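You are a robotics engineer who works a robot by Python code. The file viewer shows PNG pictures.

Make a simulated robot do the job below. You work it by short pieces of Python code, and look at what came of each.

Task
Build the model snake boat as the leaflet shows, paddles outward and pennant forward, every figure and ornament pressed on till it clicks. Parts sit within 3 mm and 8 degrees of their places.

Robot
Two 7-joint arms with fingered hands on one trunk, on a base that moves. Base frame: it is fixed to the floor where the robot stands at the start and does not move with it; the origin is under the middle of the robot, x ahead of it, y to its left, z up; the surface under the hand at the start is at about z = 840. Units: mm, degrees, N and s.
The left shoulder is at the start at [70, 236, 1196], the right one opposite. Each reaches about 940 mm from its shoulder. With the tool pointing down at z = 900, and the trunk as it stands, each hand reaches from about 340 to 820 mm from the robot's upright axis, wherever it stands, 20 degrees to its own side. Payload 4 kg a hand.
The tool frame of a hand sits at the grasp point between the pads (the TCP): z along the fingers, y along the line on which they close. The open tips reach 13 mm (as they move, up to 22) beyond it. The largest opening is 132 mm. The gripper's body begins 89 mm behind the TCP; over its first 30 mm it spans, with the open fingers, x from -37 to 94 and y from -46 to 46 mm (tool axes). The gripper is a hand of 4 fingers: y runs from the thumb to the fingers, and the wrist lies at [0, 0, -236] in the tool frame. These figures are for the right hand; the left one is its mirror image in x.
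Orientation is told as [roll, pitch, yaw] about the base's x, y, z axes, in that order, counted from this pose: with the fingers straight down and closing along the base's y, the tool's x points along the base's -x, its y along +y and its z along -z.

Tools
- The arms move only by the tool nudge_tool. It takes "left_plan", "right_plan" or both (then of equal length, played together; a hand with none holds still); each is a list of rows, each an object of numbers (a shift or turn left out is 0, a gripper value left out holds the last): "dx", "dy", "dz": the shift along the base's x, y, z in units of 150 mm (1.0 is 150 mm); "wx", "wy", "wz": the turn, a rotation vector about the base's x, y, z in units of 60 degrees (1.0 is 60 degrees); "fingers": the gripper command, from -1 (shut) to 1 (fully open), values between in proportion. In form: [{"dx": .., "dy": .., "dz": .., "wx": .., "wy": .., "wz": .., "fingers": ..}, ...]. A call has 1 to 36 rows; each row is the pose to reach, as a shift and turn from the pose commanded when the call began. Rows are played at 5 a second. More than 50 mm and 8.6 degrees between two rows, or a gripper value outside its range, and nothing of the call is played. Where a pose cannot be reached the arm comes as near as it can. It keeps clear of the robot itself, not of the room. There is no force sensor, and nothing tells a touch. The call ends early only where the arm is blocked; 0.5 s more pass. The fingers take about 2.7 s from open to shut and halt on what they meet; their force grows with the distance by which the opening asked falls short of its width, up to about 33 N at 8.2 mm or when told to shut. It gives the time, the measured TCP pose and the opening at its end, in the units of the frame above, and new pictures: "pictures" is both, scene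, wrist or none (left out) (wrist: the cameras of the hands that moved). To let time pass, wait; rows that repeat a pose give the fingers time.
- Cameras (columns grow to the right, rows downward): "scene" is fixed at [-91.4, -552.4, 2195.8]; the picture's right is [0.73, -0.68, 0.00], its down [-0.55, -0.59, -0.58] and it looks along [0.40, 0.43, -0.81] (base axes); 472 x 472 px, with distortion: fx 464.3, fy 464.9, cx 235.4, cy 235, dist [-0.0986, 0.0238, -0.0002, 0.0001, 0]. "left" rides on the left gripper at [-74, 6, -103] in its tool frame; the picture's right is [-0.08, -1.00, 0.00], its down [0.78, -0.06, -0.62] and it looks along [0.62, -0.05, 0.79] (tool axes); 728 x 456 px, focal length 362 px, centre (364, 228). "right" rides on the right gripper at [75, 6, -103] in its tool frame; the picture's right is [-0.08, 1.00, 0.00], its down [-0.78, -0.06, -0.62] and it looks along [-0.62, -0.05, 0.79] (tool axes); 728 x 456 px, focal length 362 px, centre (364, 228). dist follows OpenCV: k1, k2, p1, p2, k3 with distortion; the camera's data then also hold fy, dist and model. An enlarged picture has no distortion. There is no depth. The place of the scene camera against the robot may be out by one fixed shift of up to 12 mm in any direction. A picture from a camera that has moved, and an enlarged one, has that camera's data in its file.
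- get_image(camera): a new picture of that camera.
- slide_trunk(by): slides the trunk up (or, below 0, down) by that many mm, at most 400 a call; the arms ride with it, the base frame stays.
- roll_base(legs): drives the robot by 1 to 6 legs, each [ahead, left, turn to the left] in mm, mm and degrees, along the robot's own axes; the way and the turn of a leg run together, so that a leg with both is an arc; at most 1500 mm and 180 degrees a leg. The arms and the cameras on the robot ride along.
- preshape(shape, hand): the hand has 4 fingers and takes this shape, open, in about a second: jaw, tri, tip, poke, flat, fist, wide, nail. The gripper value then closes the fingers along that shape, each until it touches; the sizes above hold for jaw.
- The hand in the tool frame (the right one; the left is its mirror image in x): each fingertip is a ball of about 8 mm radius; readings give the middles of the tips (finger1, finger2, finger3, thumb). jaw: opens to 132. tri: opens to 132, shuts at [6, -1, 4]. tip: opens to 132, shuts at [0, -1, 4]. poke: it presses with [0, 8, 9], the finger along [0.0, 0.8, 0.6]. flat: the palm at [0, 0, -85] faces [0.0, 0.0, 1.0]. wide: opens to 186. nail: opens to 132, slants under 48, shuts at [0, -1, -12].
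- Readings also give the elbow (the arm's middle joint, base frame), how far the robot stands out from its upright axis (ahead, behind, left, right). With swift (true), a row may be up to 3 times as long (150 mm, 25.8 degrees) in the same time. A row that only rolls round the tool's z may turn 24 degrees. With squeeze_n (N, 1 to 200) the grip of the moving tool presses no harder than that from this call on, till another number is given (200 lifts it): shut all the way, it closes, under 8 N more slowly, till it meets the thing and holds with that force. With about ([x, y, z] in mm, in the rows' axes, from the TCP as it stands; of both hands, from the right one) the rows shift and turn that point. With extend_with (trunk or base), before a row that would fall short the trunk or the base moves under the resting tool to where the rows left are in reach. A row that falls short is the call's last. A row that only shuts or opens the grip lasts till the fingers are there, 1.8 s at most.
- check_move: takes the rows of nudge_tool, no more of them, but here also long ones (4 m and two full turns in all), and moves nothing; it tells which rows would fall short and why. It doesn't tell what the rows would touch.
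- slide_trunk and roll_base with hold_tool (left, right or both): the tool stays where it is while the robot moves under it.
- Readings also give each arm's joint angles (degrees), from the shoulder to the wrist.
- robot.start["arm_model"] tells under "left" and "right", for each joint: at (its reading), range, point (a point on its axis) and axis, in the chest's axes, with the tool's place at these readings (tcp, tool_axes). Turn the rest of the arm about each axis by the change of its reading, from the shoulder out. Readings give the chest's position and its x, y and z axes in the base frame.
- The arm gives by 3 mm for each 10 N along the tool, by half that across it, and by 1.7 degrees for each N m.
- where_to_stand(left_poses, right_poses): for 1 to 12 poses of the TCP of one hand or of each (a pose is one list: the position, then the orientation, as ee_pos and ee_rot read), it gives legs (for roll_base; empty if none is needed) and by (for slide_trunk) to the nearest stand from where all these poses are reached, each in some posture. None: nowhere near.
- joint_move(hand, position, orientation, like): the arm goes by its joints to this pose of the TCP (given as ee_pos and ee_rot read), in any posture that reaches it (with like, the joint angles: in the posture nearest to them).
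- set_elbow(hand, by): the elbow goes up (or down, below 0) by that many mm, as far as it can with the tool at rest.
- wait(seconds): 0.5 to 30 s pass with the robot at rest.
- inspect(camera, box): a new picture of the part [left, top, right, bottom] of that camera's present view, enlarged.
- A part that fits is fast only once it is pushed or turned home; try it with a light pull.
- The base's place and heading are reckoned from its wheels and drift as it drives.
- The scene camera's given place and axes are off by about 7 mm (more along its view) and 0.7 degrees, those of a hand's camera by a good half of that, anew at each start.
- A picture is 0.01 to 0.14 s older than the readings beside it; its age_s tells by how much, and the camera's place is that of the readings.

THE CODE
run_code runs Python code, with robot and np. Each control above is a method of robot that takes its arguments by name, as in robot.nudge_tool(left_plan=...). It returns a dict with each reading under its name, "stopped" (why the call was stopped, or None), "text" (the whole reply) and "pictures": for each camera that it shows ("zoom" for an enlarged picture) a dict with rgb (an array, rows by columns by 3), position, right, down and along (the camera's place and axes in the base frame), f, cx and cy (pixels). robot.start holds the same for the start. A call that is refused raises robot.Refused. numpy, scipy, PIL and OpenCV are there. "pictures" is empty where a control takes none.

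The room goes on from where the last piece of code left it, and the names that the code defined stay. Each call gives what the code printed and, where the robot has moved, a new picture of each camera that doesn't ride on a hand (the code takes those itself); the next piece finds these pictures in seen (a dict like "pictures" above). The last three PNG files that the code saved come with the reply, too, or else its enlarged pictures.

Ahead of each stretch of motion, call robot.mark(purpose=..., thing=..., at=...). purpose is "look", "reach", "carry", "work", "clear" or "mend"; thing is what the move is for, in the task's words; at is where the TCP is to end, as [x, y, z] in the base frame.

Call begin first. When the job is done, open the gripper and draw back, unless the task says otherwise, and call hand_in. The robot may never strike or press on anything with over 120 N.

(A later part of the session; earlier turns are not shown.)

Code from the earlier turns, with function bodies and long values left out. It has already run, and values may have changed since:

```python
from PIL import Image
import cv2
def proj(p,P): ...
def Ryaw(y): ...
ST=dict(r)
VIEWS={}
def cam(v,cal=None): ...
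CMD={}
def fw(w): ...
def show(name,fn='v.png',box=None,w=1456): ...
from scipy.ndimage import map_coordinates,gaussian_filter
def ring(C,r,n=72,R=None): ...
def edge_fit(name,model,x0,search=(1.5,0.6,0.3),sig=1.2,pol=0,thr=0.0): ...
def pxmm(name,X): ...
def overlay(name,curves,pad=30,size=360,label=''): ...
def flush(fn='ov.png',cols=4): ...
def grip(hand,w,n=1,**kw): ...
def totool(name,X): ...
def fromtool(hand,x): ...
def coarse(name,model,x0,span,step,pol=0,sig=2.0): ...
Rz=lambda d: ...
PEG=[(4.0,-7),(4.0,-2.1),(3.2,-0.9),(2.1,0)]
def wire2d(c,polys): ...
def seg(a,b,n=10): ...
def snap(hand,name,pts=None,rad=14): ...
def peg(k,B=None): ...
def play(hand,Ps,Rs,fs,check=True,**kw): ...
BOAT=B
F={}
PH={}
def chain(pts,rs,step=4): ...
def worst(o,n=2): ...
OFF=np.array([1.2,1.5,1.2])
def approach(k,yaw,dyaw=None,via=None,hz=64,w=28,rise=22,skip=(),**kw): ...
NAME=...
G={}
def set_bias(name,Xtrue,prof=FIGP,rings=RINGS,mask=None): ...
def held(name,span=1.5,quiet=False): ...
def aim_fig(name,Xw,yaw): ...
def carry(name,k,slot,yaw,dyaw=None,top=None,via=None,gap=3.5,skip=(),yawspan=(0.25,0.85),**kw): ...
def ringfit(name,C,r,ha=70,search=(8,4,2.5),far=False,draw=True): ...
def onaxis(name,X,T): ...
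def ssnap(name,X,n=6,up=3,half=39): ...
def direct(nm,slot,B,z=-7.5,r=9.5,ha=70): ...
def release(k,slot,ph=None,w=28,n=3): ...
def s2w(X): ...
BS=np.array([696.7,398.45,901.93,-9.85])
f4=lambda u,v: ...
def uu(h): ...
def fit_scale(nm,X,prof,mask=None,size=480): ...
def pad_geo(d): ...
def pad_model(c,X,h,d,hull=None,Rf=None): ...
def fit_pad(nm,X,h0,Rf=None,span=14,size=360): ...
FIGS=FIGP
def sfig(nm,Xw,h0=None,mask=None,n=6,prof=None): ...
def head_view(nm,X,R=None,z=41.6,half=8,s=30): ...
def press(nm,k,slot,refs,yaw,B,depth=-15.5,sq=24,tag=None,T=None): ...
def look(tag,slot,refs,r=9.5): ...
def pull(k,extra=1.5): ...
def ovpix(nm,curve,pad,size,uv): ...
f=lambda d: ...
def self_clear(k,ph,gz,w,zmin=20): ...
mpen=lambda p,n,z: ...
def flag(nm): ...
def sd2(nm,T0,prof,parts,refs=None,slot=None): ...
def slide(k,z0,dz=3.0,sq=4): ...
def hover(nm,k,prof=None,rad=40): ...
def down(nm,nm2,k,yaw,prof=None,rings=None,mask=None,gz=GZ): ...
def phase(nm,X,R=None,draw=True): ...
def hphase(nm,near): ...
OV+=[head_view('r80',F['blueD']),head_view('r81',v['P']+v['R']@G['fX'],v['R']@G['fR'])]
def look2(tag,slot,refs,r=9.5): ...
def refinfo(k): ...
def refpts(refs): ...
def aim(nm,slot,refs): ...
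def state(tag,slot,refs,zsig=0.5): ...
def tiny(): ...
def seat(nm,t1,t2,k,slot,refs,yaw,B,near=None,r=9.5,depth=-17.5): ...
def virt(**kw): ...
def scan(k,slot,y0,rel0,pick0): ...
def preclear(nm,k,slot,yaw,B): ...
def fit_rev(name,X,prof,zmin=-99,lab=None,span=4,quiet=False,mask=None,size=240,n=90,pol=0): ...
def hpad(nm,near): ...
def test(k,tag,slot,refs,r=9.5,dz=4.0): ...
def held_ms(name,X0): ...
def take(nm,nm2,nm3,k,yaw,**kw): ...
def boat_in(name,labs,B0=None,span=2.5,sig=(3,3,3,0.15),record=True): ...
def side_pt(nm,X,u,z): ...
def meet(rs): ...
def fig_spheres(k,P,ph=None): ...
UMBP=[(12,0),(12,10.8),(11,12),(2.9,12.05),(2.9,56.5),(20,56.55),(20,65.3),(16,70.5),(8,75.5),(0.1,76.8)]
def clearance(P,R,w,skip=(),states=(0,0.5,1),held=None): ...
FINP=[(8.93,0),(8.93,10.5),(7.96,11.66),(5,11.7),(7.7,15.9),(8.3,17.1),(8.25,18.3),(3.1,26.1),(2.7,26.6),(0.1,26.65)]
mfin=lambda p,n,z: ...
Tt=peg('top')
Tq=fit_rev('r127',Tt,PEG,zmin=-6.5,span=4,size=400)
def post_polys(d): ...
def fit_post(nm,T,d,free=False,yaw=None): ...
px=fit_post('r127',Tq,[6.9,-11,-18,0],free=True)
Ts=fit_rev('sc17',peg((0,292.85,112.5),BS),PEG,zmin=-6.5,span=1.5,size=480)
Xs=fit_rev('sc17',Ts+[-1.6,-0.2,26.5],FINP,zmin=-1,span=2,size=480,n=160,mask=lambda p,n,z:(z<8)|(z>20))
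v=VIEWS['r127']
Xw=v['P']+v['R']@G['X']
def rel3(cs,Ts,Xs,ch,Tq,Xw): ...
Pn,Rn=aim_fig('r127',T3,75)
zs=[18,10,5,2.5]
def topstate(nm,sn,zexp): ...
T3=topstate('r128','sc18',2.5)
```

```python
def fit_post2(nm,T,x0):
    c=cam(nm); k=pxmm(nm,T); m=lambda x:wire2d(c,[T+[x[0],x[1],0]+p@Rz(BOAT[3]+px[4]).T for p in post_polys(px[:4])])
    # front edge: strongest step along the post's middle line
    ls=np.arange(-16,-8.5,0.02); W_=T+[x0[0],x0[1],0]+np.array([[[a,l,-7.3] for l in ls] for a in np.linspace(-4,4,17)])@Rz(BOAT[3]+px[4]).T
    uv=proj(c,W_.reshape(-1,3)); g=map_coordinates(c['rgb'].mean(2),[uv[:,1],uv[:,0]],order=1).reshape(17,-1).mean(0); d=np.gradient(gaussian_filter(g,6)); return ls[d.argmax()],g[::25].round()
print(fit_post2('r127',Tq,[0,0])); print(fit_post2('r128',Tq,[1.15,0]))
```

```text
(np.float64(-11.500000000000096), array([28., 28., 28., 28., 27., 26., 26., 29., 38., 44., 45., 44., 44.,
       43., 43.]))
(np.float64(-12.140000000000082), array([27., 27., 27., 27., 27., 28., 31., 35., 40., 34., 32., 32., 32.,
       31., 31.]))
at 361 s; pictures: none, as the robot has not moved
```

```python
G['P0']=G['P0']+[-0.4,-0.1,0]
ssnap('sc19',peg((0,255,55)),n=9)
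robot.mark(purpose='work',thing=NAME['finial'],at=[float(q) for q in G['P0']-OFF+[0,0,-7.5]])
zs=[1,-1,-3,-5,-7.5,-10.5,-13.5,-16]
play('right',[G['P0']+[0,0,z] for z in zs],[G['R0']]*len(zs),[None]*len(zs),squeeze_n=24)
def shift(a,b,X,h=40):
    u=proj(cam(a),X).astype(int); f=lambda n:np.sqrt(VIEWS[n]['rgb'][u[1]-h:u[1]+h,u[0]-h:u[0]+h].astype(np.float32).mean(2)+4)
    M=np.eye(2,3,dtype=np.float32); cc,M=cv2.findTransformECC(f(a),f(b),M,cv2.MOTION_TRANSLATION,(3,200,1e-6),None,3); return (M[:,2]/pxmm(a,X)).round(2),round(cc,3)
def watch(b):
    ssnap(b,peg((0,255,55)),n=9)
    for lab,X in [('post',(0,285,80)),('whiteA',(0,230,28)),('whiteB',(0,195,28)),('redA',(-18,155,28))]: print('  ',lab,'moved (right,down)',shift('sc19',b,peg(X,BS)))
    Xs=fit_rev(b,Ts+[0,0,-7],FINP,zmin=-1,span=2,size=480,n=160,mask=lambda p,n,z:(z<8)|(z>20),quiet=True); print('   finial on axis',np.round(onaxis(b,Xs,Ts),2))
OV.clear(); watch('sc20'); snap('right','r129',[fromtool('right',G['X']-[0,0,12]),Tt-[0,10,30]],rad=26); held('r129'); flush()
```

```text
right t 363.0 pos [ 753.5  668.6 1034.9] rot [2.6, -0.9, 74.9] w 14.3 meas-cmd [-0.4 -1.4  6.1] q [93.8, -19.3, -117.9, 53.3, -67.4, 22.6, -7.6]  
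   post moved (right,down) (array([-0.01, -0.58]), 0.996)
   whiteA moved (right,down) (array([ 0.  , -0.01]), 1.0)
   whiteB moved (right,down) (array([ 0.01, -0.03]), 0.997)
   redA moved (right,down) (array([-0.  ,  0.01]), 0.999)
   finial on axis [-6.04  1.    0.08]
r129 held at [-0.25 -0.2  15.95] axis tilt (tool x,y) [-1.11  2.85] q 0.32 world [ 752.75  668.96 1018.81]
at 363 s; pictures: scene, ov.png
```

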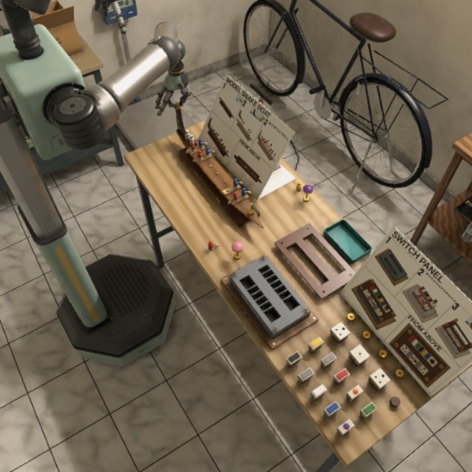

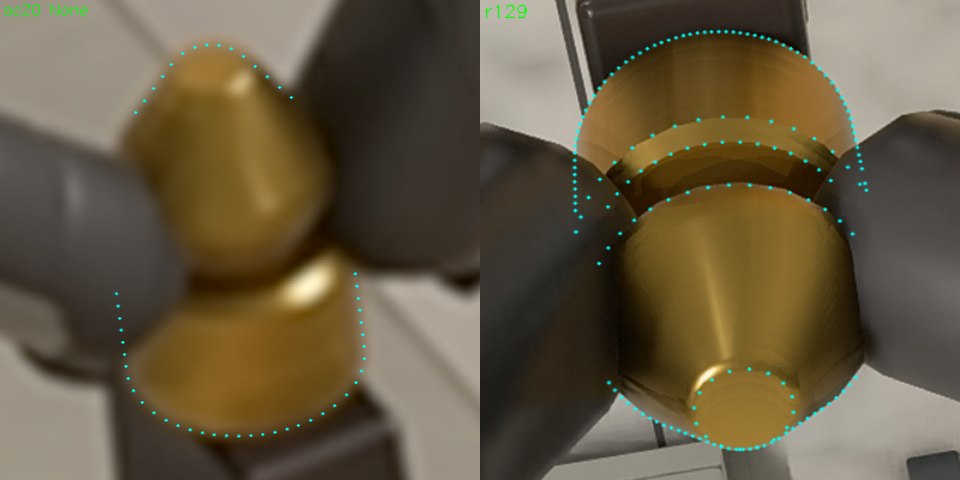

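```python
def post_lat(nm):
    c=cam(nm); k=pxmm(nm,Tq); v=VIEWS[nm]; Xw=v['P']+v['R']@G['X']; T0=Xw+[0,0,7.3]
    Y,rr,q=ringfit(nm,Xw,8.93,65,search=(10,5,3),draw=False)
    m=lambda x:wire2d(c,[T0+Rz(BOAT[3])[:,0]*x[0]+p@Rz(BOAT[3]+x[1]).T for p in post_polys(px[:4])[1:]])
    x,q2,e=edge_fit(nm,m,[0,px[4]],search=[1.0*k,0.5*k,0.3*k]); overlay(nm,[m(x)[0]],size=480,pad=20)
    Tp_=T0+Rz(BOAT[3])[:,0]*x[0]; print(nm,'finial off the peg sideways %.2f  (post yaw %.2f, q %.2f %.2f)'%(((Y-Tp_)@Rz(BOAT[3]))[0],x[1],q,q2))
OV.clear(); post_lat('r129')
robot.mark(purpose='work',thing=NAME['finial'],at=[float(q) for q in G['P0']-OFF+[0,0,-6]])
play('right',[G['P0']+[0,0,z] for z in (-13,-10.4)],[G['R0']]*2,[None]*2)
play('right',[G['P0']+[0,0,z] for z in (-10.4,-10.4,-9,-7.5,-6)],[G['R0']]*5,[None]*5,squeeze_n=1)
watch('sc21'); G['fX']=G['fX']+[0,0,2.5]; G['X']=G['X']+[0,0,2.5]
snap('right','r130',[fromtool('right',G['X']-[0,0,12]),Tt-[0,10,30]],rad=26); held('r130',span=2); post_lat('r130'); flush()
```

```text
r129 finial off the peg sideways 0.30  (post yaw 0.09, q 0.16 0.64)
right t 363.6 pos [ 753.5  668.6 1035.4] rot [2.9, -0.8, 74.9] w 14.2 meas-cmd [-0.4 -1.4  1. ] q [94.0, -19.2, -117.7, 53.6, -67.6, 22.6, -7.6]  
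right t 365.7 pos [ 751.6  669.2 1037.6] rot [2.8, -0.8, 74.9] w 13.0 meas-cmd [-2.3 -0.8 -1.2] q [94.2, -18.9, -117.3, 54.4, -67.8, 22.2, -7.1]  
   post moved (right,down) (array([-0.42, -0.27]), 0.985)
   whiteA moved (right,down) (array([-0.02,  0.  ]), 1.0)
   whiteB moved (right,down) (array([-0.04, -0.01]), 0.995)
   redA moved (right,down) (array([-0.01, -0.01]), 0.999)
   finial on axis [-6.07  1.    0.71]
r130 held at [-0.14 -0.52 17.97] axis tilt (tool x,y) [-1.05  3.29] q 0.31 world [ 751.88  669.92 1019.95]
r130 finial off the peg sideways 0.60  (post yaw 1.98, q 0.20 0.57)
at 366 s; pictures: scene, ov.png
```

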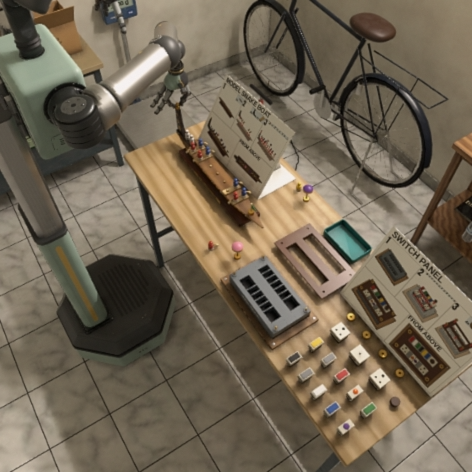

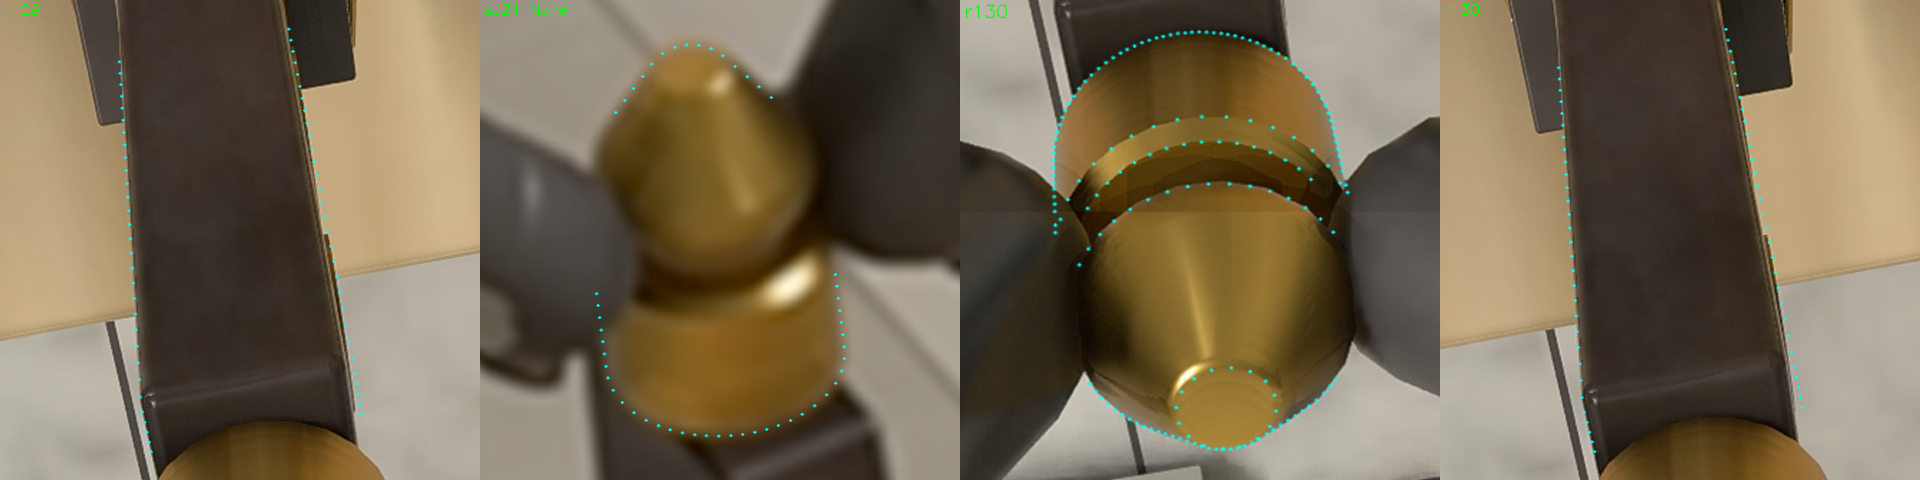

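```python
play('right',[G['P0']+[0,0,z] for z in (-4.8,-3.5)],[G['R0']]*2,[None]*2)
OV.clear(); watch('sc22'); G['fX']=G['fX']+[0,0,2]; G['X']=G['X']+[0,0,2]
snap('right','r131',[fromtool('right',G['X']-[0,0,12]),Tt-[0,10,30]],rad=26); held('r131',span=2); post_lat('r131'); flush()
```

```text
right t 366.5 pos [ 751.9  669.9 1038.2] rot [2.9, -0.8, 74.9] w 13.0 meas-cmd [-2.  -0.1 -3.1] q [94.3, -19.0, -117.2, 54.4, -67.9, 22.3, -7.1]  
   post moved (right,down) (array([-1.02, -0.68]), 0.996)
   whiteA moved (right,down) (array([-0.1 ,  0.05]), 0.986)
   whiteB moved (right,down) (array([-0.04, -0.  ]), 0.995)
   redA moved (right,down) (array([-0.01, -0.01]), 0.999)
   finial on axis [-5.86  1.    1.25]
r131 held at [ 0.25 -0.61 18.84] axis tilt (tool x,y) [-1.05  3.25] q 0.46 world [ 751.63  670.65 1019.1 ]
r131 finial off the peg sideways 0.52  (post yaw 1.91, q 0.24 0.78)
at 367 s; pictures: scene, ov.png
```

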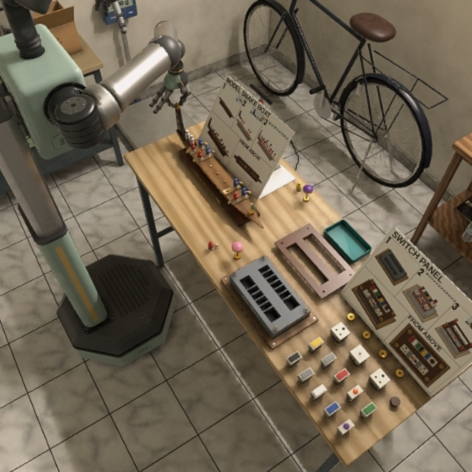

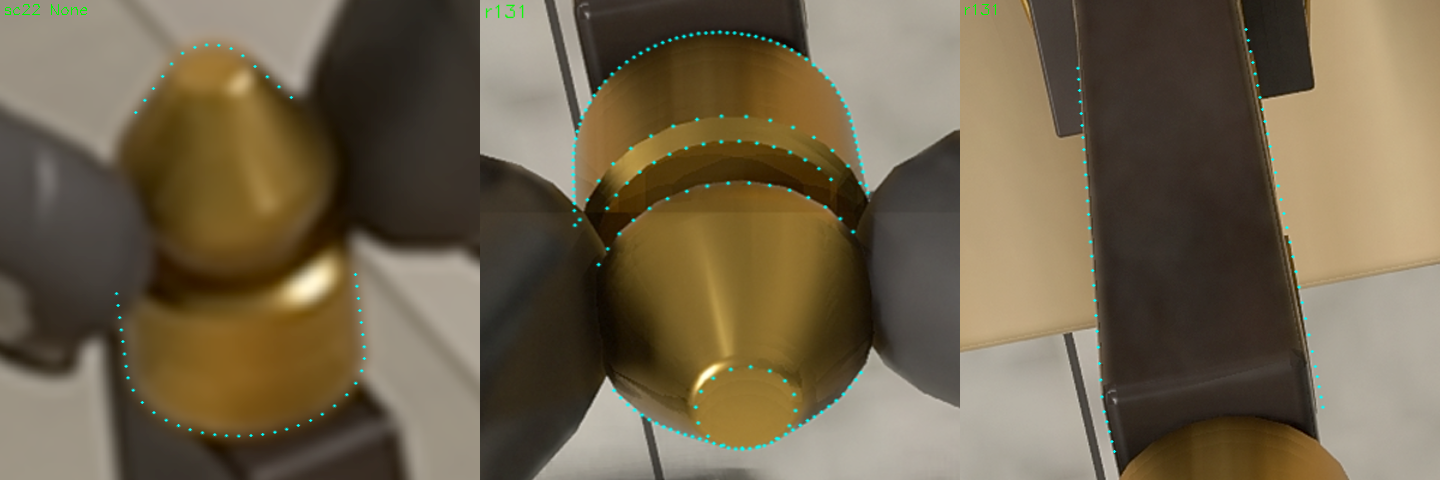

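```python
release('finial','top',w=28)
OV.clear(); watch('sc23'); OV.clear()
u=proj(cam('sc19'),peg((0,215,15),BS)).astype(int)
Image.fromarray(np.hstack([cv2.resize(VIEWS[n]['rgb'][u[1]-170:u[1]+170,u[0]-130:u[0]+130],None,fx=1.8,fy=1.8,interpolation=cv2.INTER_CUBIC) for n in ['sc19','sc20','sc22','sc23']])).save('s.png')
```

```text
right t 368.4 pos [ 752.4  669.3 1040. ] rot [2.9, -0.8, 74.9] w 26.6 meas-cmd [-1.5 -0.7 -1.3] q [94.4, -19.0, -117.2, 54.3, -67.9, 22.4, -7.2]  
   tips [[22.6, 102.6, -12.0], [0.1, 21.9, 4.8], [-23.5, 101.9, -12.0], [0.1, -23.6, 4.8]]
   post moved (right,down) (array([-0.76, -0.65]), 0.959)
   whiteA moved (right,down) (array([-0.11,  0.06]), 0.985)
   whiteB moved (right,down) (array([-0., -0.]), 1.0)
   redA moved (right,down) (array([-0.01,  0.01]), 0.998)
   finial on axis [-5.94  1.    0.93]
at 368 s; pictures: scene, s.png
```

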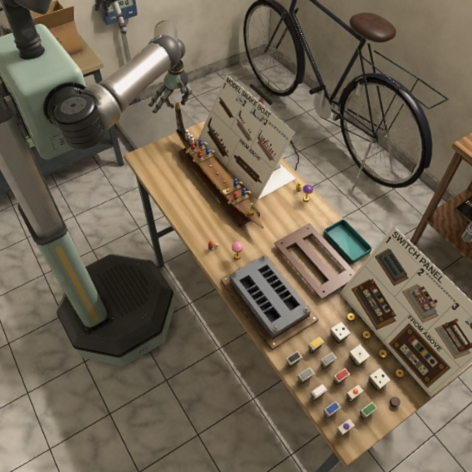

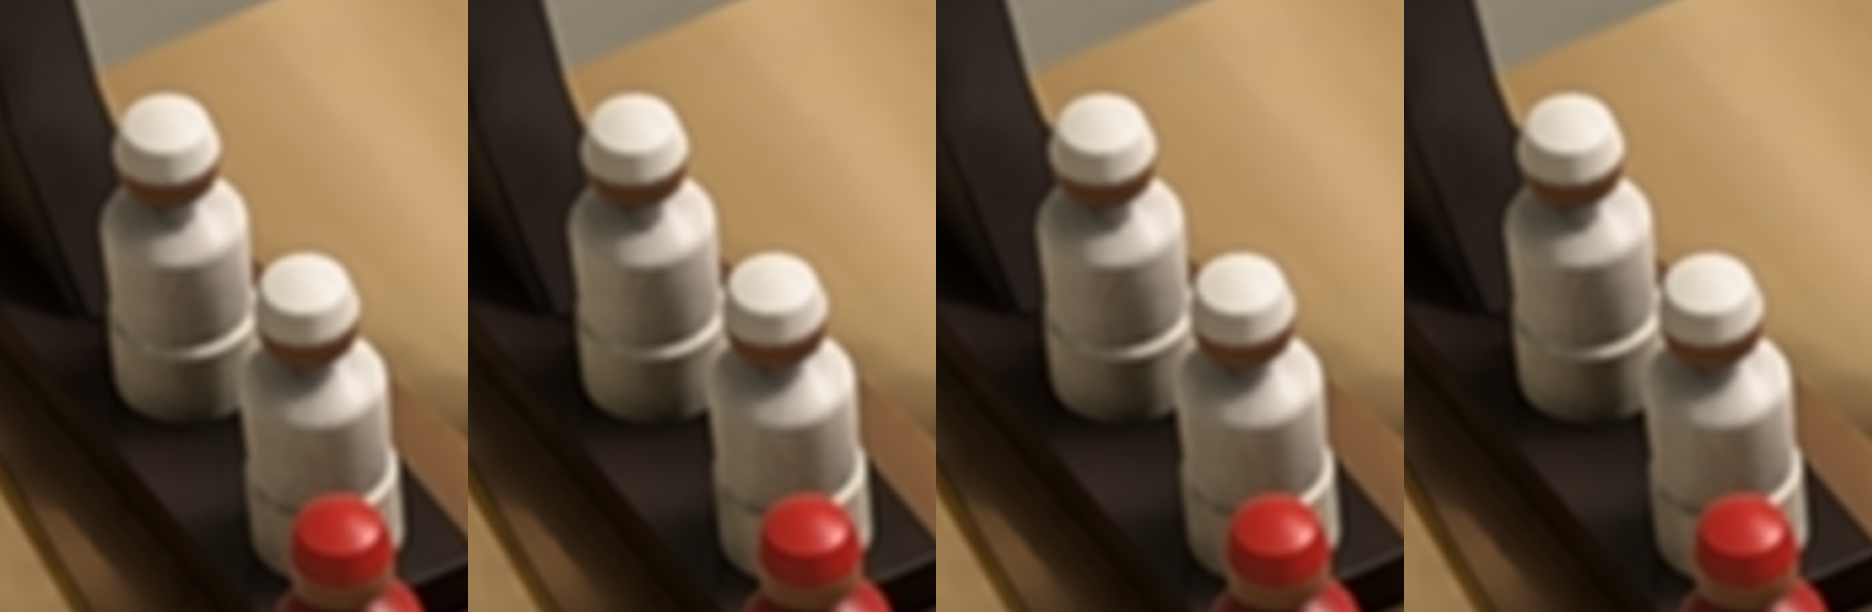

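```python
def mshift(a,b,X,zr,prof=FIGS,right=False):
    c=cam(a); pts=np.vstack([proj(c,ring(X+[0,0,z],np.interp(z,[p[1] for p in prof],[p[0] for p in prof])-1.0,24)) for z in np.linspace(*zr,8)])
    u0,v0=(pts.min(0)-25).astype(int); u1,v1=(pts.max(0)+25).astype(int); m=np.zeros((v1-v0,u1-u0),np.uint8); cv2.fillConvexPoly(m,cv2.convexHull((pts-[u0,v0]).astype(np.int32)),255)
    f=lambda n:np.sqrt(VIEWS[n]['rgb'][v0:v1,u0:u1].astype(np.float32).mean(2)+4)
    M=np.eye(2,3,dtype=np.float32); cc,M=cv2.findTransformECC(f(a),f(b),M,cv2.MOTION_TRANSLATION,(3,200,1e-6),m,3); return (M[:,2]/pxmm(a,X)).round(3),round(cc,4)
for b in ['sc20','sc21','sc22','sc23']:
    print(b,[ (k,zr,mshift('sc19',b,peg(s,BS)-[0,0,7.3],zr)) for k,s in [('A','s1'),('B','s2')] for zr in [(24,40),(6,14)]][:3])
```

```text
sc20 [('A', (24, 40), (array([0.004, 0.001]), 1.0)), ('A', (6, 14), (array([ 0.041, -0.014]), 0.9992)), ('B', (24, 40), (array([ 0.016, -0.014]), 0.9999))]
sc21 [('A', (24, 40), (array([-0.013,  0.001]), 0.9998)), ('A', (6, 14), (array([-0.012, -0.005]), 0.9987)), ('B', (24, 40), (array([-0.051,  0.011]), 0.9998))]
sc22 [('A', (24, 40), (array([-0.005,  0.004]), 1.0)), ('A', (6, 14), (array([ 0.006, -0.006]), 0.9995)), ('B', (24, 40), (array([-0.057,  0.019]), 0.9999))]
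sc23 [('A', (24, 40), (array([-0.003,  0.003]), 1.0)), ('A', (6, 14), (array([ 0.004, -0.011]), 0.9995)), ('B', (24, 40), (array([-0.003,  0.004]), 1.0))]
at 368 s; pictures: none, as the robot has not moved
```

```python
F['finial']=peg('top')+[1,0,-7.5]; F['redD']=np.array([478.2,166.5,841]); y=144
approach('redD',y,rise=32,via=[np.array([690,570,1078.]),np.array([540,300,1005.]),np.array([483,180,945.])],yawspan=(0.2,0.9),skip=('top',))
X=hover('r132','redD'); h=fit_pad('r132',X,PH['redD'],size=480); hd=phase('r132',X); PH['redD']=h+(hd-h+11.25)%22.5-11.25; print(PH['redD']); OV.clear(); show('r132',w=900)
```

```text
rows 23 clear [('finial', 4.0), ('stern', 11.8), ('redD', 15.3)]
right t 374.0 pos [477.7 166.9 904.9] rot [0.0, -0.1, 143.7] w 26.6 meas-cmd [-1.7 -1.1 -1.3] q [84.8, 74.3, -127.2, 115.9, -51.2, -18.3, -116.7]  
r132 None [478.37 166.3  841.  ] q 0.44
moved [ 0.2 -0.2  0. ]
r132 paddle heading -11.8 q 0.65
r132 corner heading mod 22.5: 10.5  fit 0.009 (worst 0.049)
-11.999999999999998
at 374 s; pictures: scene, v.png
```

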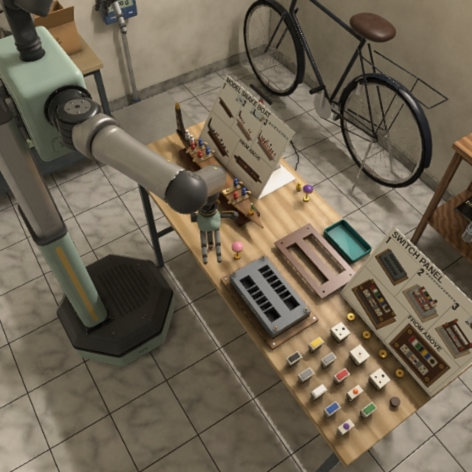

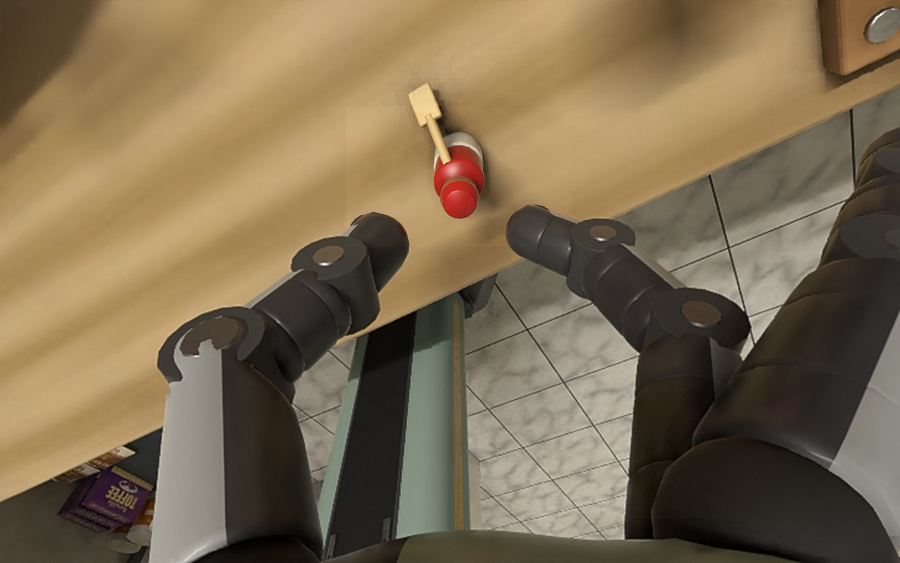

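```python
rel=take('r132','r133','r134','redD',144,gz=22); OV[:]=OV[-1:]; flush()
G['ph']=rel+180; yp=170.2-rel-360; print(yp); preclear('r134','redD','b3n',yp,BOAT)
carry('r134','redD','b3n',yp,dyaw=yp-144,top=990,via=[np.array([520,225,965.]),np.array([610,280,990.])],yawspan=(0.12,0.88),dry=True)
```

```text
right t 375.5 pos [477.6 164.7 863.5] rot [0.1, -0.2, 144.3] w 26.6 meas-cmd [-1.6 -0.8 -0.7] q [73.9, 71.0, -122.2, 109.5, -45.5, -19.1, -120.7]  
r133 None [477.71 165.85 841.  ] q 0.80
bias [ 0.26  0.1  -0.72] [ 0.7  -0.27] at [-0.4  -1.01 22.42]
right t 377.5 pos [477.4 164.5 863.7] rot [0.1, -0.2, 144.3] w 12.1 meas-cmd [-1.8 -1.  -0.5] q [73.9, 71.1, -122.2, 109.5, -45.5, -19.1, -120.6]  
   tips [[22.5, 81.9, 2.3], [-0.4, 15.1, 4.4], [-22.7, 82.6, 1.9], [0.5, -14.2, 3.3]]
[np.float64(0.54), np.float64(0.59), np.float64(0.54), np.float64(0.56), np.float64(0.56), np.float64(0.62)]
r134 held at [-0.28 -0.2  20.76] axis tilt (tool x,y) [0.09 3.25] q 0.55 world [477.16 164.92 842.8 ]
r134 corner heading mod 22.5: 13.0  fit 0.013 (worst 0.049)
   paddle -9.5 rel to tool -153.8
-35.99847528495803
at the press [('bench', 5.8), ('redC', 8.6), ('hull', 13.8)]
rows 31 clear [('bench', 5.3), ('redC', 13.9), ('hull', 14.0)]
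at 378 s; pictures: scene, ov.png
```

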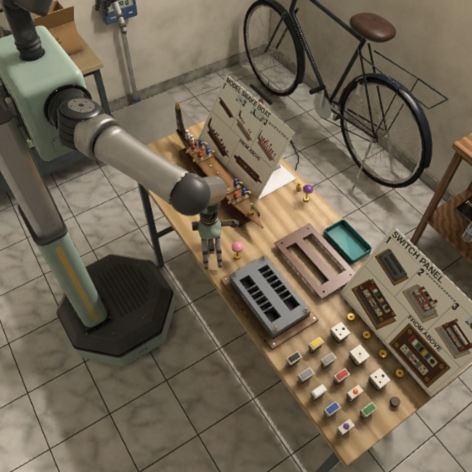

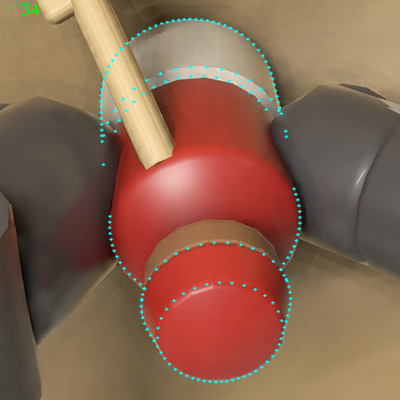

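```python
carry('r134','redD','b3n',yp,dyaw=yp-144,top=990,via=[np.array([520,225,965.]),np.array([610,280,990.])],yawspan=(0.12,0.88))
refs=['pur','sin']
B=aim('r135','b3n',refs); rel=hpad('r135',170.2); flush(); show('r135',w=1000)
```

```text
rows 31 clear [('bench', 5.3), ('redC', 13.9), ('hull', 14.0)]
right t 384.0 pos [665.4 283.1 939.9] rot [2.9, 0.4, -35.6] w 12.2 meas-cmd [-0.9 -1.3 -1.3] q [75.9, 46.4, -100.7, 95.7, -67.0, -10.7, 74.7]  
r135 held at [-0.07 -0.27 20.28] axis tilt (tool x,y) [0.19 3.35] q 0.50 world [665.39 284.54 919.36]
r135 boat [698.71 378.83 915.35  -9.79] d [-1.96 -0.17 -0.39  0.02] {'pur': 0.1, 'sin': 0.1}
fig - peg [1.41 1.19 4.01]
r135 paddle heading 169.7 q 0.51
at 384 s; pictures: scene, ov.png, v.png
```

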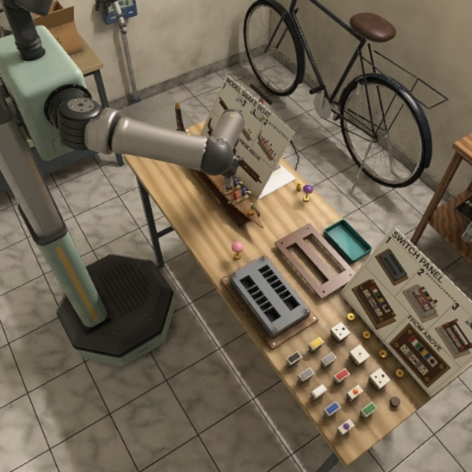

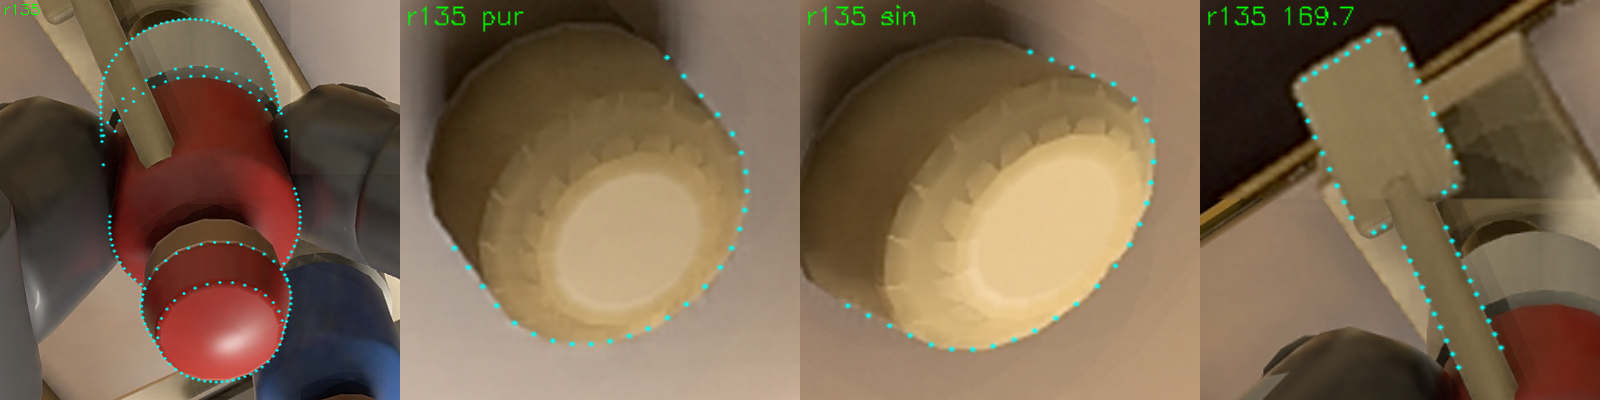

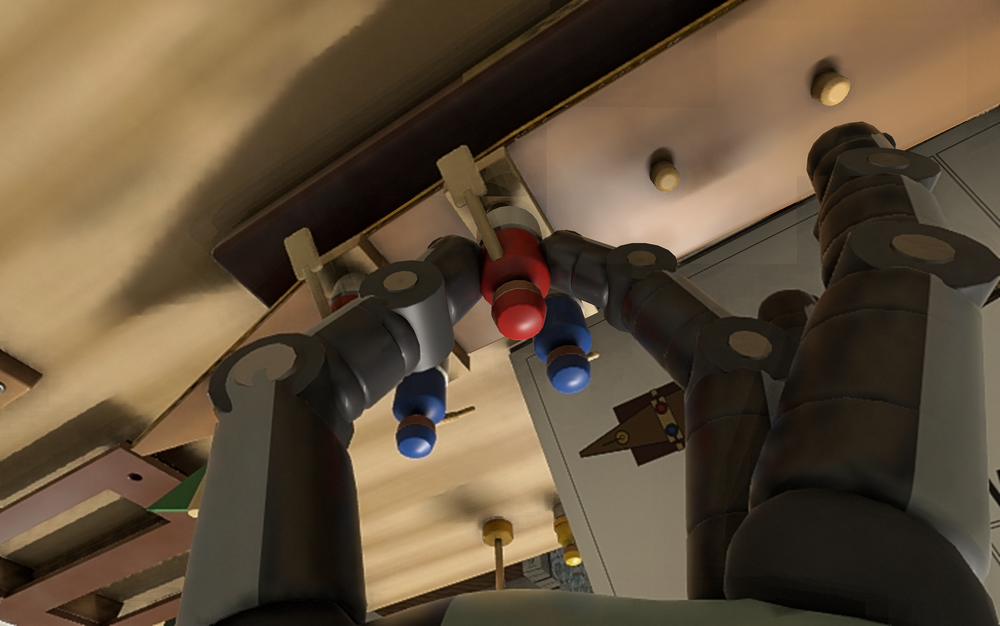

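```python
seat('r135','r136','r137','redD','b3n',refs,-35.3,B); hpad('r137',170.2); OV.clear()
```

```text
right t 386.0 pos [664.7 282.4 925.6] rot [3.5, -0.1, -35.7] w 12.8 meas-cmd [-0.1 -0.7  5.9] q [74.2, 46.3, -100.9, 94.3, -64.9, -11.5, 73.0]  
r136 held at [-0.2  -0.38 18.78] axis tilt (tool x,y) [0.32 3.51] q 0.53 world [664.64 282.58 907.61]
r136 boat [699.14 378.33 915.02  -9.79] d [ 0.43 -0.51 -0.33  0.  ] {'pur': 0.3, 'sin': 0.3}
   figure - peg [ 0.23 -0.26 -7.4 ] depth on axis -6.81 cmd depth -17.5
   bottom edge: depth -6.70 r 9.48 lat -0.03 q 0.05
   force ~29 N
right t 386.9 pos [663.2 281.5 929.4] rot [3.4, 0.2, -35.6] w 13.4 meas-cmd [-1.6 -1.6  0.7] q [74.3, 46.7, -100.7, 95.0, -65.2, -11.5, 73.3]  
right t 387.9 pos [664.2 282.8 930.6] rot [3.5, 0.3, -35.6] w 11.3 meas-cmd [-0.6 -0.3 -2.1] q [74.4, 46.9, -100.6, 95.4, -65.5, -11.5, 73.6]  
r137 held at [-0.64 -0.04 21.14] axis tilt (tool x,y) [0.62 3.5 ] q 0.56 world [664.93 283.02 908.21]
r137 boat [699.45 378.85 915.64  -9.79] d [0.74 0.02 0.29 0.  ] {'pur': 0.2, 'sin': 0.2}
   figure - peg [ 0.22 -0.35 -7.42] depth on axis -6.75 cmd depth -4.5
   bottom edge: depth -6.75 r 9.43 lat -0.12 q 0.03
   tips slid 2.4
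r137 paddle heading 170.1 q 0.86
at 388 s; pictures: scene, ov.png
```

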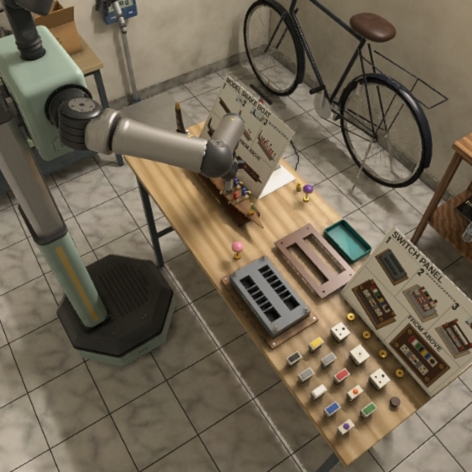

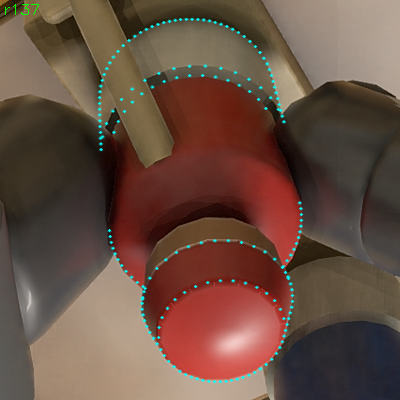

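```python
release('redD','b3n',170,w=26)
_fs3=fig_spheres
def fig_spheres(k,P,ph=None):
    if k in('pink','purple'):
        P=np.array(P,float); z=lambda h:P+[0,0,h]
        return np.vstack([np.c_[ring(z(6),6,10),np.full(10,6.6)],chain([z(10),z(56)],[3,3]),np.c_[ring(z(61),15,20),np.full(20,6)],[[*z(63),14]]])
    return _fs3(k,P,ph)
for y in (55,65,75): print(y,worst(clearance(F['pink']+[0,0,16],Ryaw(y),50,('pink',)),3),'pass',min(min(clearance(F['pink']+[0,0,z]+Ryaw(y)@[0,1.5,0],Ryaw(y),50,states=(0,))['pink'] for z in range(16,100,3)),99))
for y in (65,72,80): print(y,worst(clearance(peg('pin')+[0,0,6],Ryaw(y),22,('pink','pin')),4),worst(clearance(peg('pin')+[0,0,12],Ryaw(y),50,('pink','pin'),states=(0,)),3))
print(self_clear('pink',None,14,20,zmin=30))
approach('pink',65,dyaw=65+35.3,rise=46,via=[np.array([620,230,1000.]),np.array([540,105,985.])],hz=102,w=50,wspan=0.3,yawspan=(0.25,0.9),dry=True)
```

```text
right t 389.7 pos [663.6 282.4 930. ] rot [3.4, 0.2, -35.6] w 27.7 meas-cmd [-1.2 -0.7 -2.7] q [74.5, 46.9, -100.5, 95.4, -65.7, -11.4, 73.6]  
   tips [[22.7, 97.4, -7.7], [0.0, 21.1, 4.7], [-23.1, 100.7, -9.1], [0.5, -23.2, 3.0]]
55 [('panel', 24.2), ('hull', 45.8), ('pennant', 85.9)] pass 2.0319378269550974
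65 [('panel', 30.1), ('hull', 36.6), ('pennant', 84.4)] pass 2.23127285394769
75 [('panel', 25.5), ('hull', 28.6), ('pennant', 84.5)] pass 2.0653469546800878
65 [('hull', 0.0), ('redB', 6.4), ('bench', 23.5), ('pegs', 30.3)] [('hull', 6.0), ('bench', 22.0), ('redB', 25.1)]
72 [('hull', 0.0), ('redB', 14.4), ('bench', 26.7), ('blueB', 33.4)] [('hull', 6.0), ('bench', 25.9), ('redB', 29.2)]
80 [('hull', 0.0), ('redB', 23.7), ('bench', 29.0), ('blueB', 29.6)] [('hull', 6.0), ('bench', 29.8), ('blueB', 33.3)]
8.574718878158642
rows 21 clear [('redC', 6.2), ('redD', 12.0), ('bench', 12.8)]
at 390 s; pictures: scene
```

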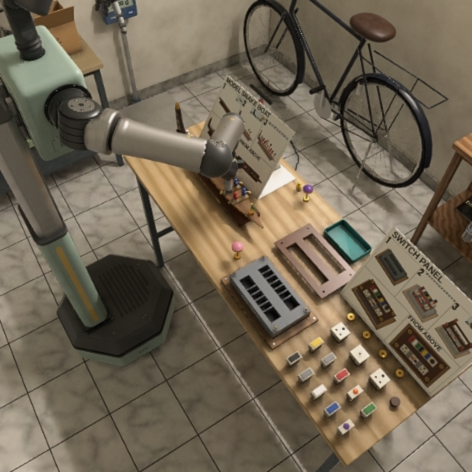

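```python
approach('pink',70,dyaw=70+35.3,rise=46,via=[np.array([620,230,1000.]),np.array([540,105,985.])],hz=102,w=56,wspan=0.3,yawspan=(0.25,0.9))
snap('right','r138',[F['pink']+[0,0,10],F['pink']+[0,0,65]],rad=40); OV.clear()
X=fit_rev('r138',F['pink'],UMBP,zmin=-1,size=600,n=200); fit_scale('r138',X,UMBP,size=600); flush()
Xb,rb,q=ringfit('r138',X,12,ha=70,search=(6,3,2)); print(Xb,rb,q)
for z,r,far,ha in [(10.8,12,False,75),(12,11,False,70),(56.5,20,False,70),(65.3,20,False,75),(65.3,20,True,70)]:
    Y,rr,q=ringfit('r138',Xb+[0,0,z],r,ha,far=far,search=(7,3,2)); a=onaxis('r138',Y,Xb); print(z,'z %.2f r %.2f lat %.2f q %.2f'%(a[0],rr*a[1],a[2],q))
OV.clear()
```

```text
rows 22 clear [('redC', 5.0), ('bench', 11.4), ('redD', 15.0)]
right t 394.5 pos [525.   77.  942.9] rot [-0.2, -0.3, 70.0] w 55.4 meas-cmd [ 0.1 -1.2 -1.3] q [79.0, 78.4, -109.6, 102.2, -60.2, -8.2, -56.6]  
r138 None [524.33  76.42 841.  ] q 0.47
r138 [-0.189 -0.513  1.021  0.986] 0.25
[524.21867456  76.07317321 841.        ] 11.958712923214986 0.039200368396759236
10.8 z 10.02 r 12.06 lat 0.10 q 0.05
12 z 10.57 r 10.96 lat 0.01 q 0.06
56.5 z 57.84 r 19.83 lat 0.05 q 0.44
65.3 z 66.02 r 19.75 lat -0.09 q 0.43
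65.3 z 65.96 r 19.92 lat 0.00 q 0.27
at 394 s; pictures: scene, ov.png
```

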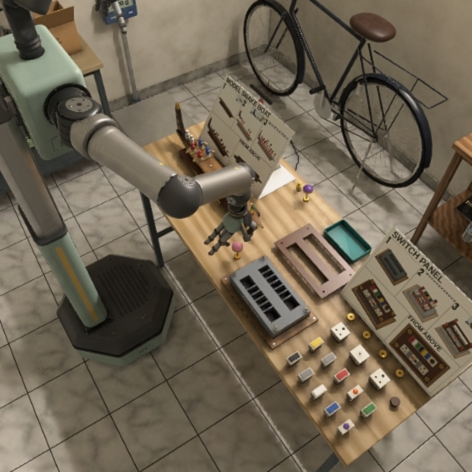

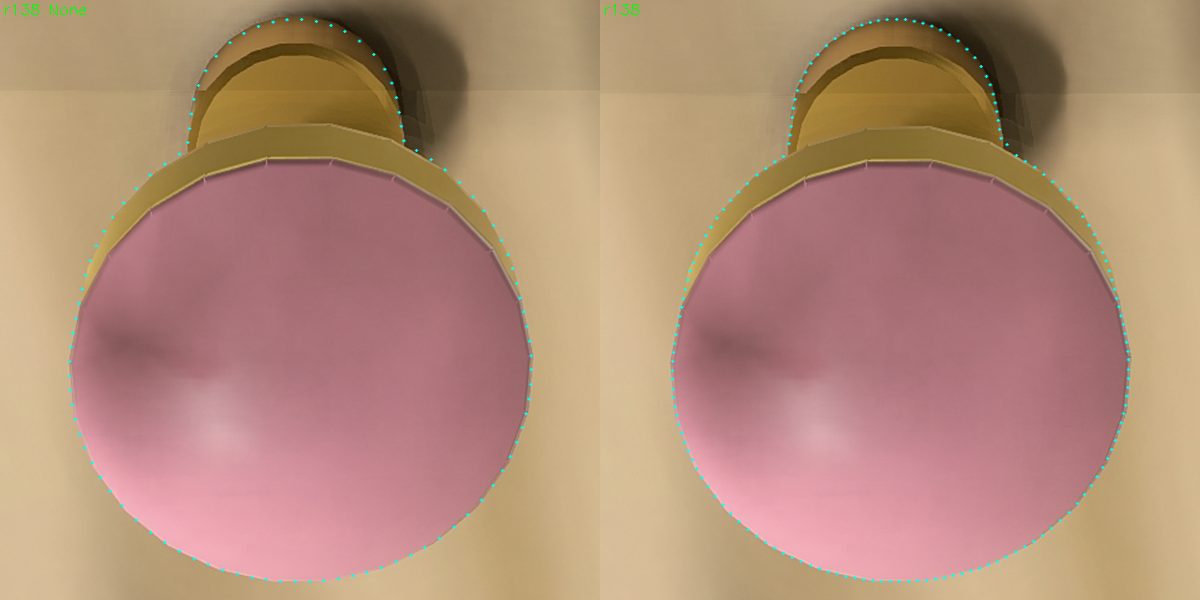

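```python
for nm in ['r50','r51','r52','r53']:
    try:
        v=VIEWS[nm]; Bq=boat_in(nm,['s2'],np.array([701,378.4,915.05,-9.8]),span=2.5,sig=(3,3,0.5,0.05)); print(nm,'cmd depth',round(v['cmd'][0][2]-938.27,1)); direct(nm,'s1',Bq,-6.2)
    except Exception as e: print(nm,e)
OV.clear()
```

```text
r50 boat [701.01 378.05 915.05  -9.8 ] d [ 0.01 -0.35 -0.   -0.  ] {'s2': 0.0}
r50 cmd depth 3.1
   bottom edge: depth -13.96 r 7.18 lat 0.43 q 1.06
r51 boat [700.63 378.41 915.05  -9.8 ] d [-0.37  0.01 -0.    0.  ] {'s2': 0.0}
r51 cmd depth -6.0
   bottom edge: depth -6.07 r 9.52 lat 0.23 q 0.09
r52 boat [702.14 379.58 915.06  -9.8 ] d [ 1.14  1.18  0.01 -0.  ] {'s2': 0.0}
r52 cmd depth -12.3
   bottom edge: depth -6.19 r 9.57 lat 0.08 q 0.03
r53 boat [701.28 378.46 915.05  -9.8 ] d [ 0.28  0.06  0.   -0.  ] {'s2': 0.0}
r53 cmd depth -16.0
   bottom edge: depth -6.57 r 9.54 lat 0.02 q 0.01
at 394 s; pictures: none, as the robot has not moved
```

```python
UMBP=[(12,0),(12,9.8),(11,10.8),(2.9,10.85),(2.9,57.6),(19.85,57.65),(19.85,66),(16,71.2),(8,76.2),(0.1,77.5)]; UMBR=[(12,9.8,65),(11,10.8,60),(19.85,57.7,60),(19.85,66,75)]
F['pink']=fit_rev('r138',Xb,UMBP,zmin=-1,span=0,n=200); PH['pink']=None
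def down_umb(nm,nm2,k,yaw,gz=15.3):
    v=VIEWS[nm]; Rn=Ryaw(yaw)@v['R'].T@v['cmd'][1]; Pn=F[k]+[0,0,gz]+Ryaw(yaw)@[0,1.3,0]+v['cmd'][0]-v['P']; z0=CMD['right'][0][2]
    hs=[z0-Pn[2]-3,72,56,40,26,15,7,2.5,0]; ws=[None]*5+[fw(36)]*4
    play('right',[Pn+[0,0,h] for h in hs],[Rn]*len(hs),ws)
    snap('right',nm2,[F[k]+[0,0,8],F[k]+[0,0,62]],rad=38); OV.clear()
    F[k]=fit_rev(nm2,F[k],UMBP,zmin=-1,size=400,n=200); set_bias(nm2,F[k],UMBP,UMBR,mask=lambda p,n,z:(z<6)|(z>20)); return totool(nm2,F[k])
t=down_umb('r138','r139','pink',70); flush(); show('r139',w=1000)
```

```text
r138 None [524.24  76.14 841.  ] q 0.24
right t 396.7 pos [522.6  76.6 856.8] rot [0.1, 0.1, 70.0] w 31.7 meas-cmd [-0.8 -1.5 -1. ] q [68.4, 70.3, -112.2, 91.6, -47.6, -8.3, -59.0]  
r139 None [523.63  76.91 841.  ] q 0.52
bias [ 0.19  0.09 -0.36] [ 0.05 -0.  ] at [-0.32 -1.07 15.55]
at 397 s; pictures: scene, ov.png, v.png
```

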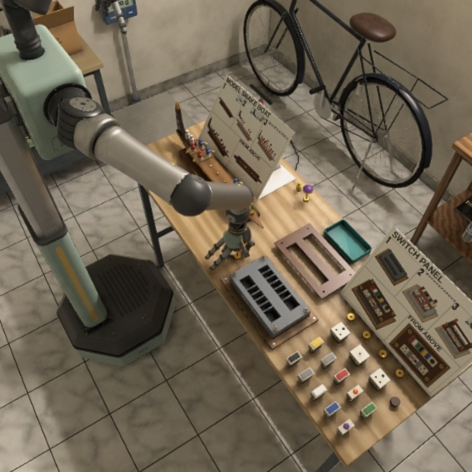

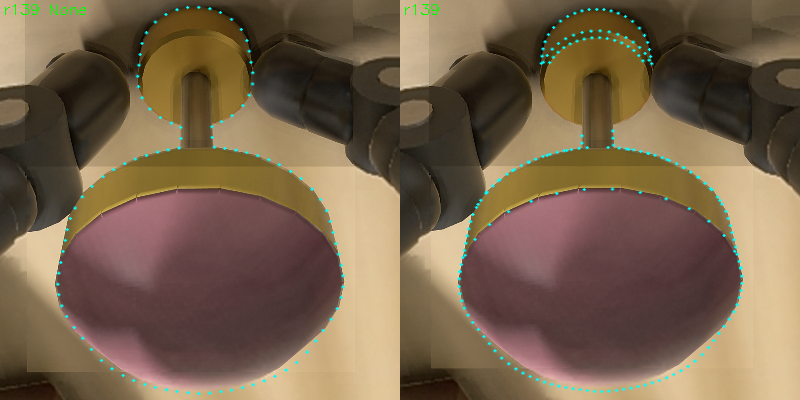

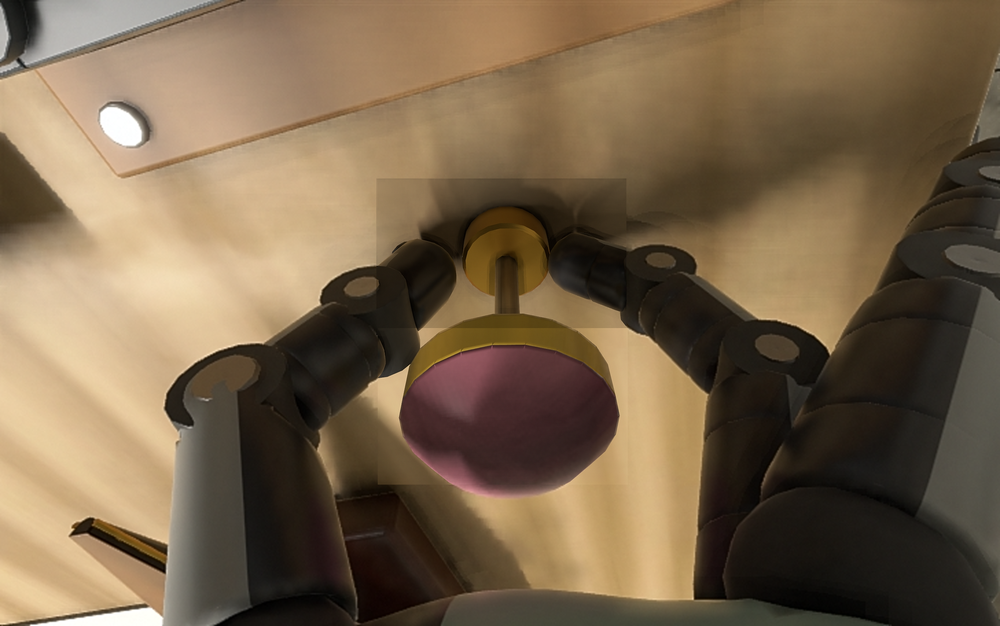

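```python
UMBP=[(12,0),(12,9.8),(11,10.8),(2.9,10.85),(2.9,57.6),(19.85,57.65),(19.85,66),(15.3,70.8),(7.8,75.6),(0.1,76.8)]
mumb=lambda p,n,z:(z<6)|((z>20)&(z<66.5))
OV.clear(); set_bias('r139',F['pink'],UMBP,UMBR,mask=mumb)
grip('right',0,n=4,squeeze_n=18); snap('right','r140',[F['pink']+[0,0,8],F['pink']+[0,0,62]],rad=38); held_ms('r140',t); flush()
G['ph']=None; preclear('r140','pink','pin',78,BOAT)
carry('r140','pink','pin',78,top=1000,via=[np.array([560,200,960.]),np.array([650,380,995.])],dry=True)
```

```text
bias [ 0.23  0.1  -0.46] [ 0.04 -0.02] at [-0.32 -1.07 15.55]
right t 398.7 pos [524.   76.6 860.4] rot [-0.3, 0.2, 70.0] w 13.4 meas-cmd [ 0.6 -1.5  2.6] q [68.6, 70.6, -112.0, 91.9, -47.6, -8.6, -59.0]  
   tips [[23.1, 80.3, 3.1], [0.2, 6.8, 1.6], [-23.3, 83.1, 2.7], [0.3, -10.5, 0.4]]
[np.float64(1.05), np.float64(0.87), np.float64(0.65), np.float64(0.89), np.float64(0.79), np.float64(0.65)]
r140 held at [ 2.1  -1.39 12.74] axis tilt (tool x,y) [0.24 1.59] q 1.03 world [524.31  74.41 847.18]
at the press [('hull', -2.7), ('redB', 20.3), ('bench', 26.8)]
rows 22 clear [('hull', 9.6), ('redB', 23.7), ('bench', 27.5)]
at 399 s; pictures: scene, ov.png
```

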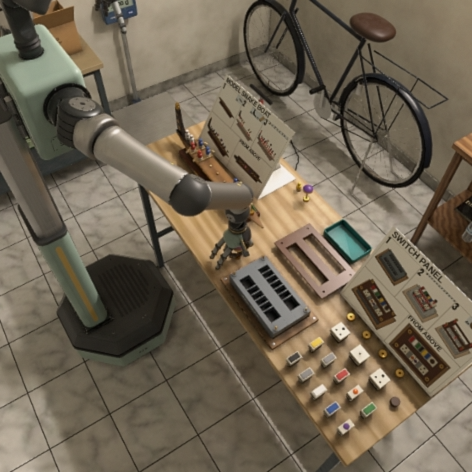

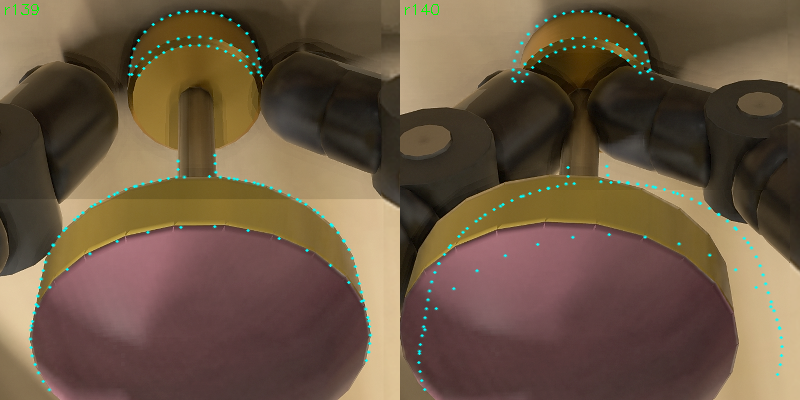

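```python
OV.clear(); v=VIEWS['r140']
mumb=lambda p,n,z:((z<6)&(n[:,1]<-0.3))|((z>50)&(z<66.5)); G['mask']=mumb; G['rings']=[(12,9.8,40),(19.85,57.7,60),(19.85,66,75)]
G['fX']=totool('r140',F['pink'])+G['dX']; G['fR']=G['dR']@v['R'].T; held('r140',span=2); flush()
```

```text
r140 held at [-0.5  -0.81 17.95] axis tilt (tool x,y) [ 0.16 -2.38] q 0.56 world [524.67  77.03 841.95]
at 399 s; pictures: ov.png
```

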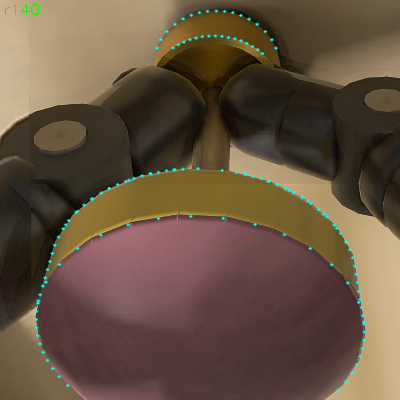

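```python
robot.mark(purpose='carry',thing=NAME['pink'],at=[float(q) for q in peg('pin')+[0,0,14]])
P,Rc_=CMD['right']; play('right',[P+[0,0,z] for z in (4,10,20,32)],[Rc_]*4,[None]*4)
print(ST['right_fingertips'])
snap('right','r141',[fromtool('right',G['X']-[0,0,8]),fromtool('right',G['X']-[0,0,62])],rad=38); OV.clear(); G['fX']=G['fX']+[0,0,2]; held('r141',span=2.5); flush()
```

```text
right t 400.0 pos [523.   77.1 889. ] rot [0.0, 0.2, 70.0] w 9.7 meas-cmd [-0.4 -1.  -0.8] q [71.5, 73.7, -110.3, 96.1, -52.5, -9.1, -58.2]  
[[23.0, 76.9, 4.4], [-0.3, 7.5, 3.5], [-23.3, 77.0, 3.2], [0.2, -11.0, 2.4]]
r141 held at [-1.95 -0.97 17.73] axis tilt (tool x,y) [ 1.61 -4.1 ] q 0.48 world [524.16  79.12 871.86]
at 400 s; pictures: scene, ov.png
```

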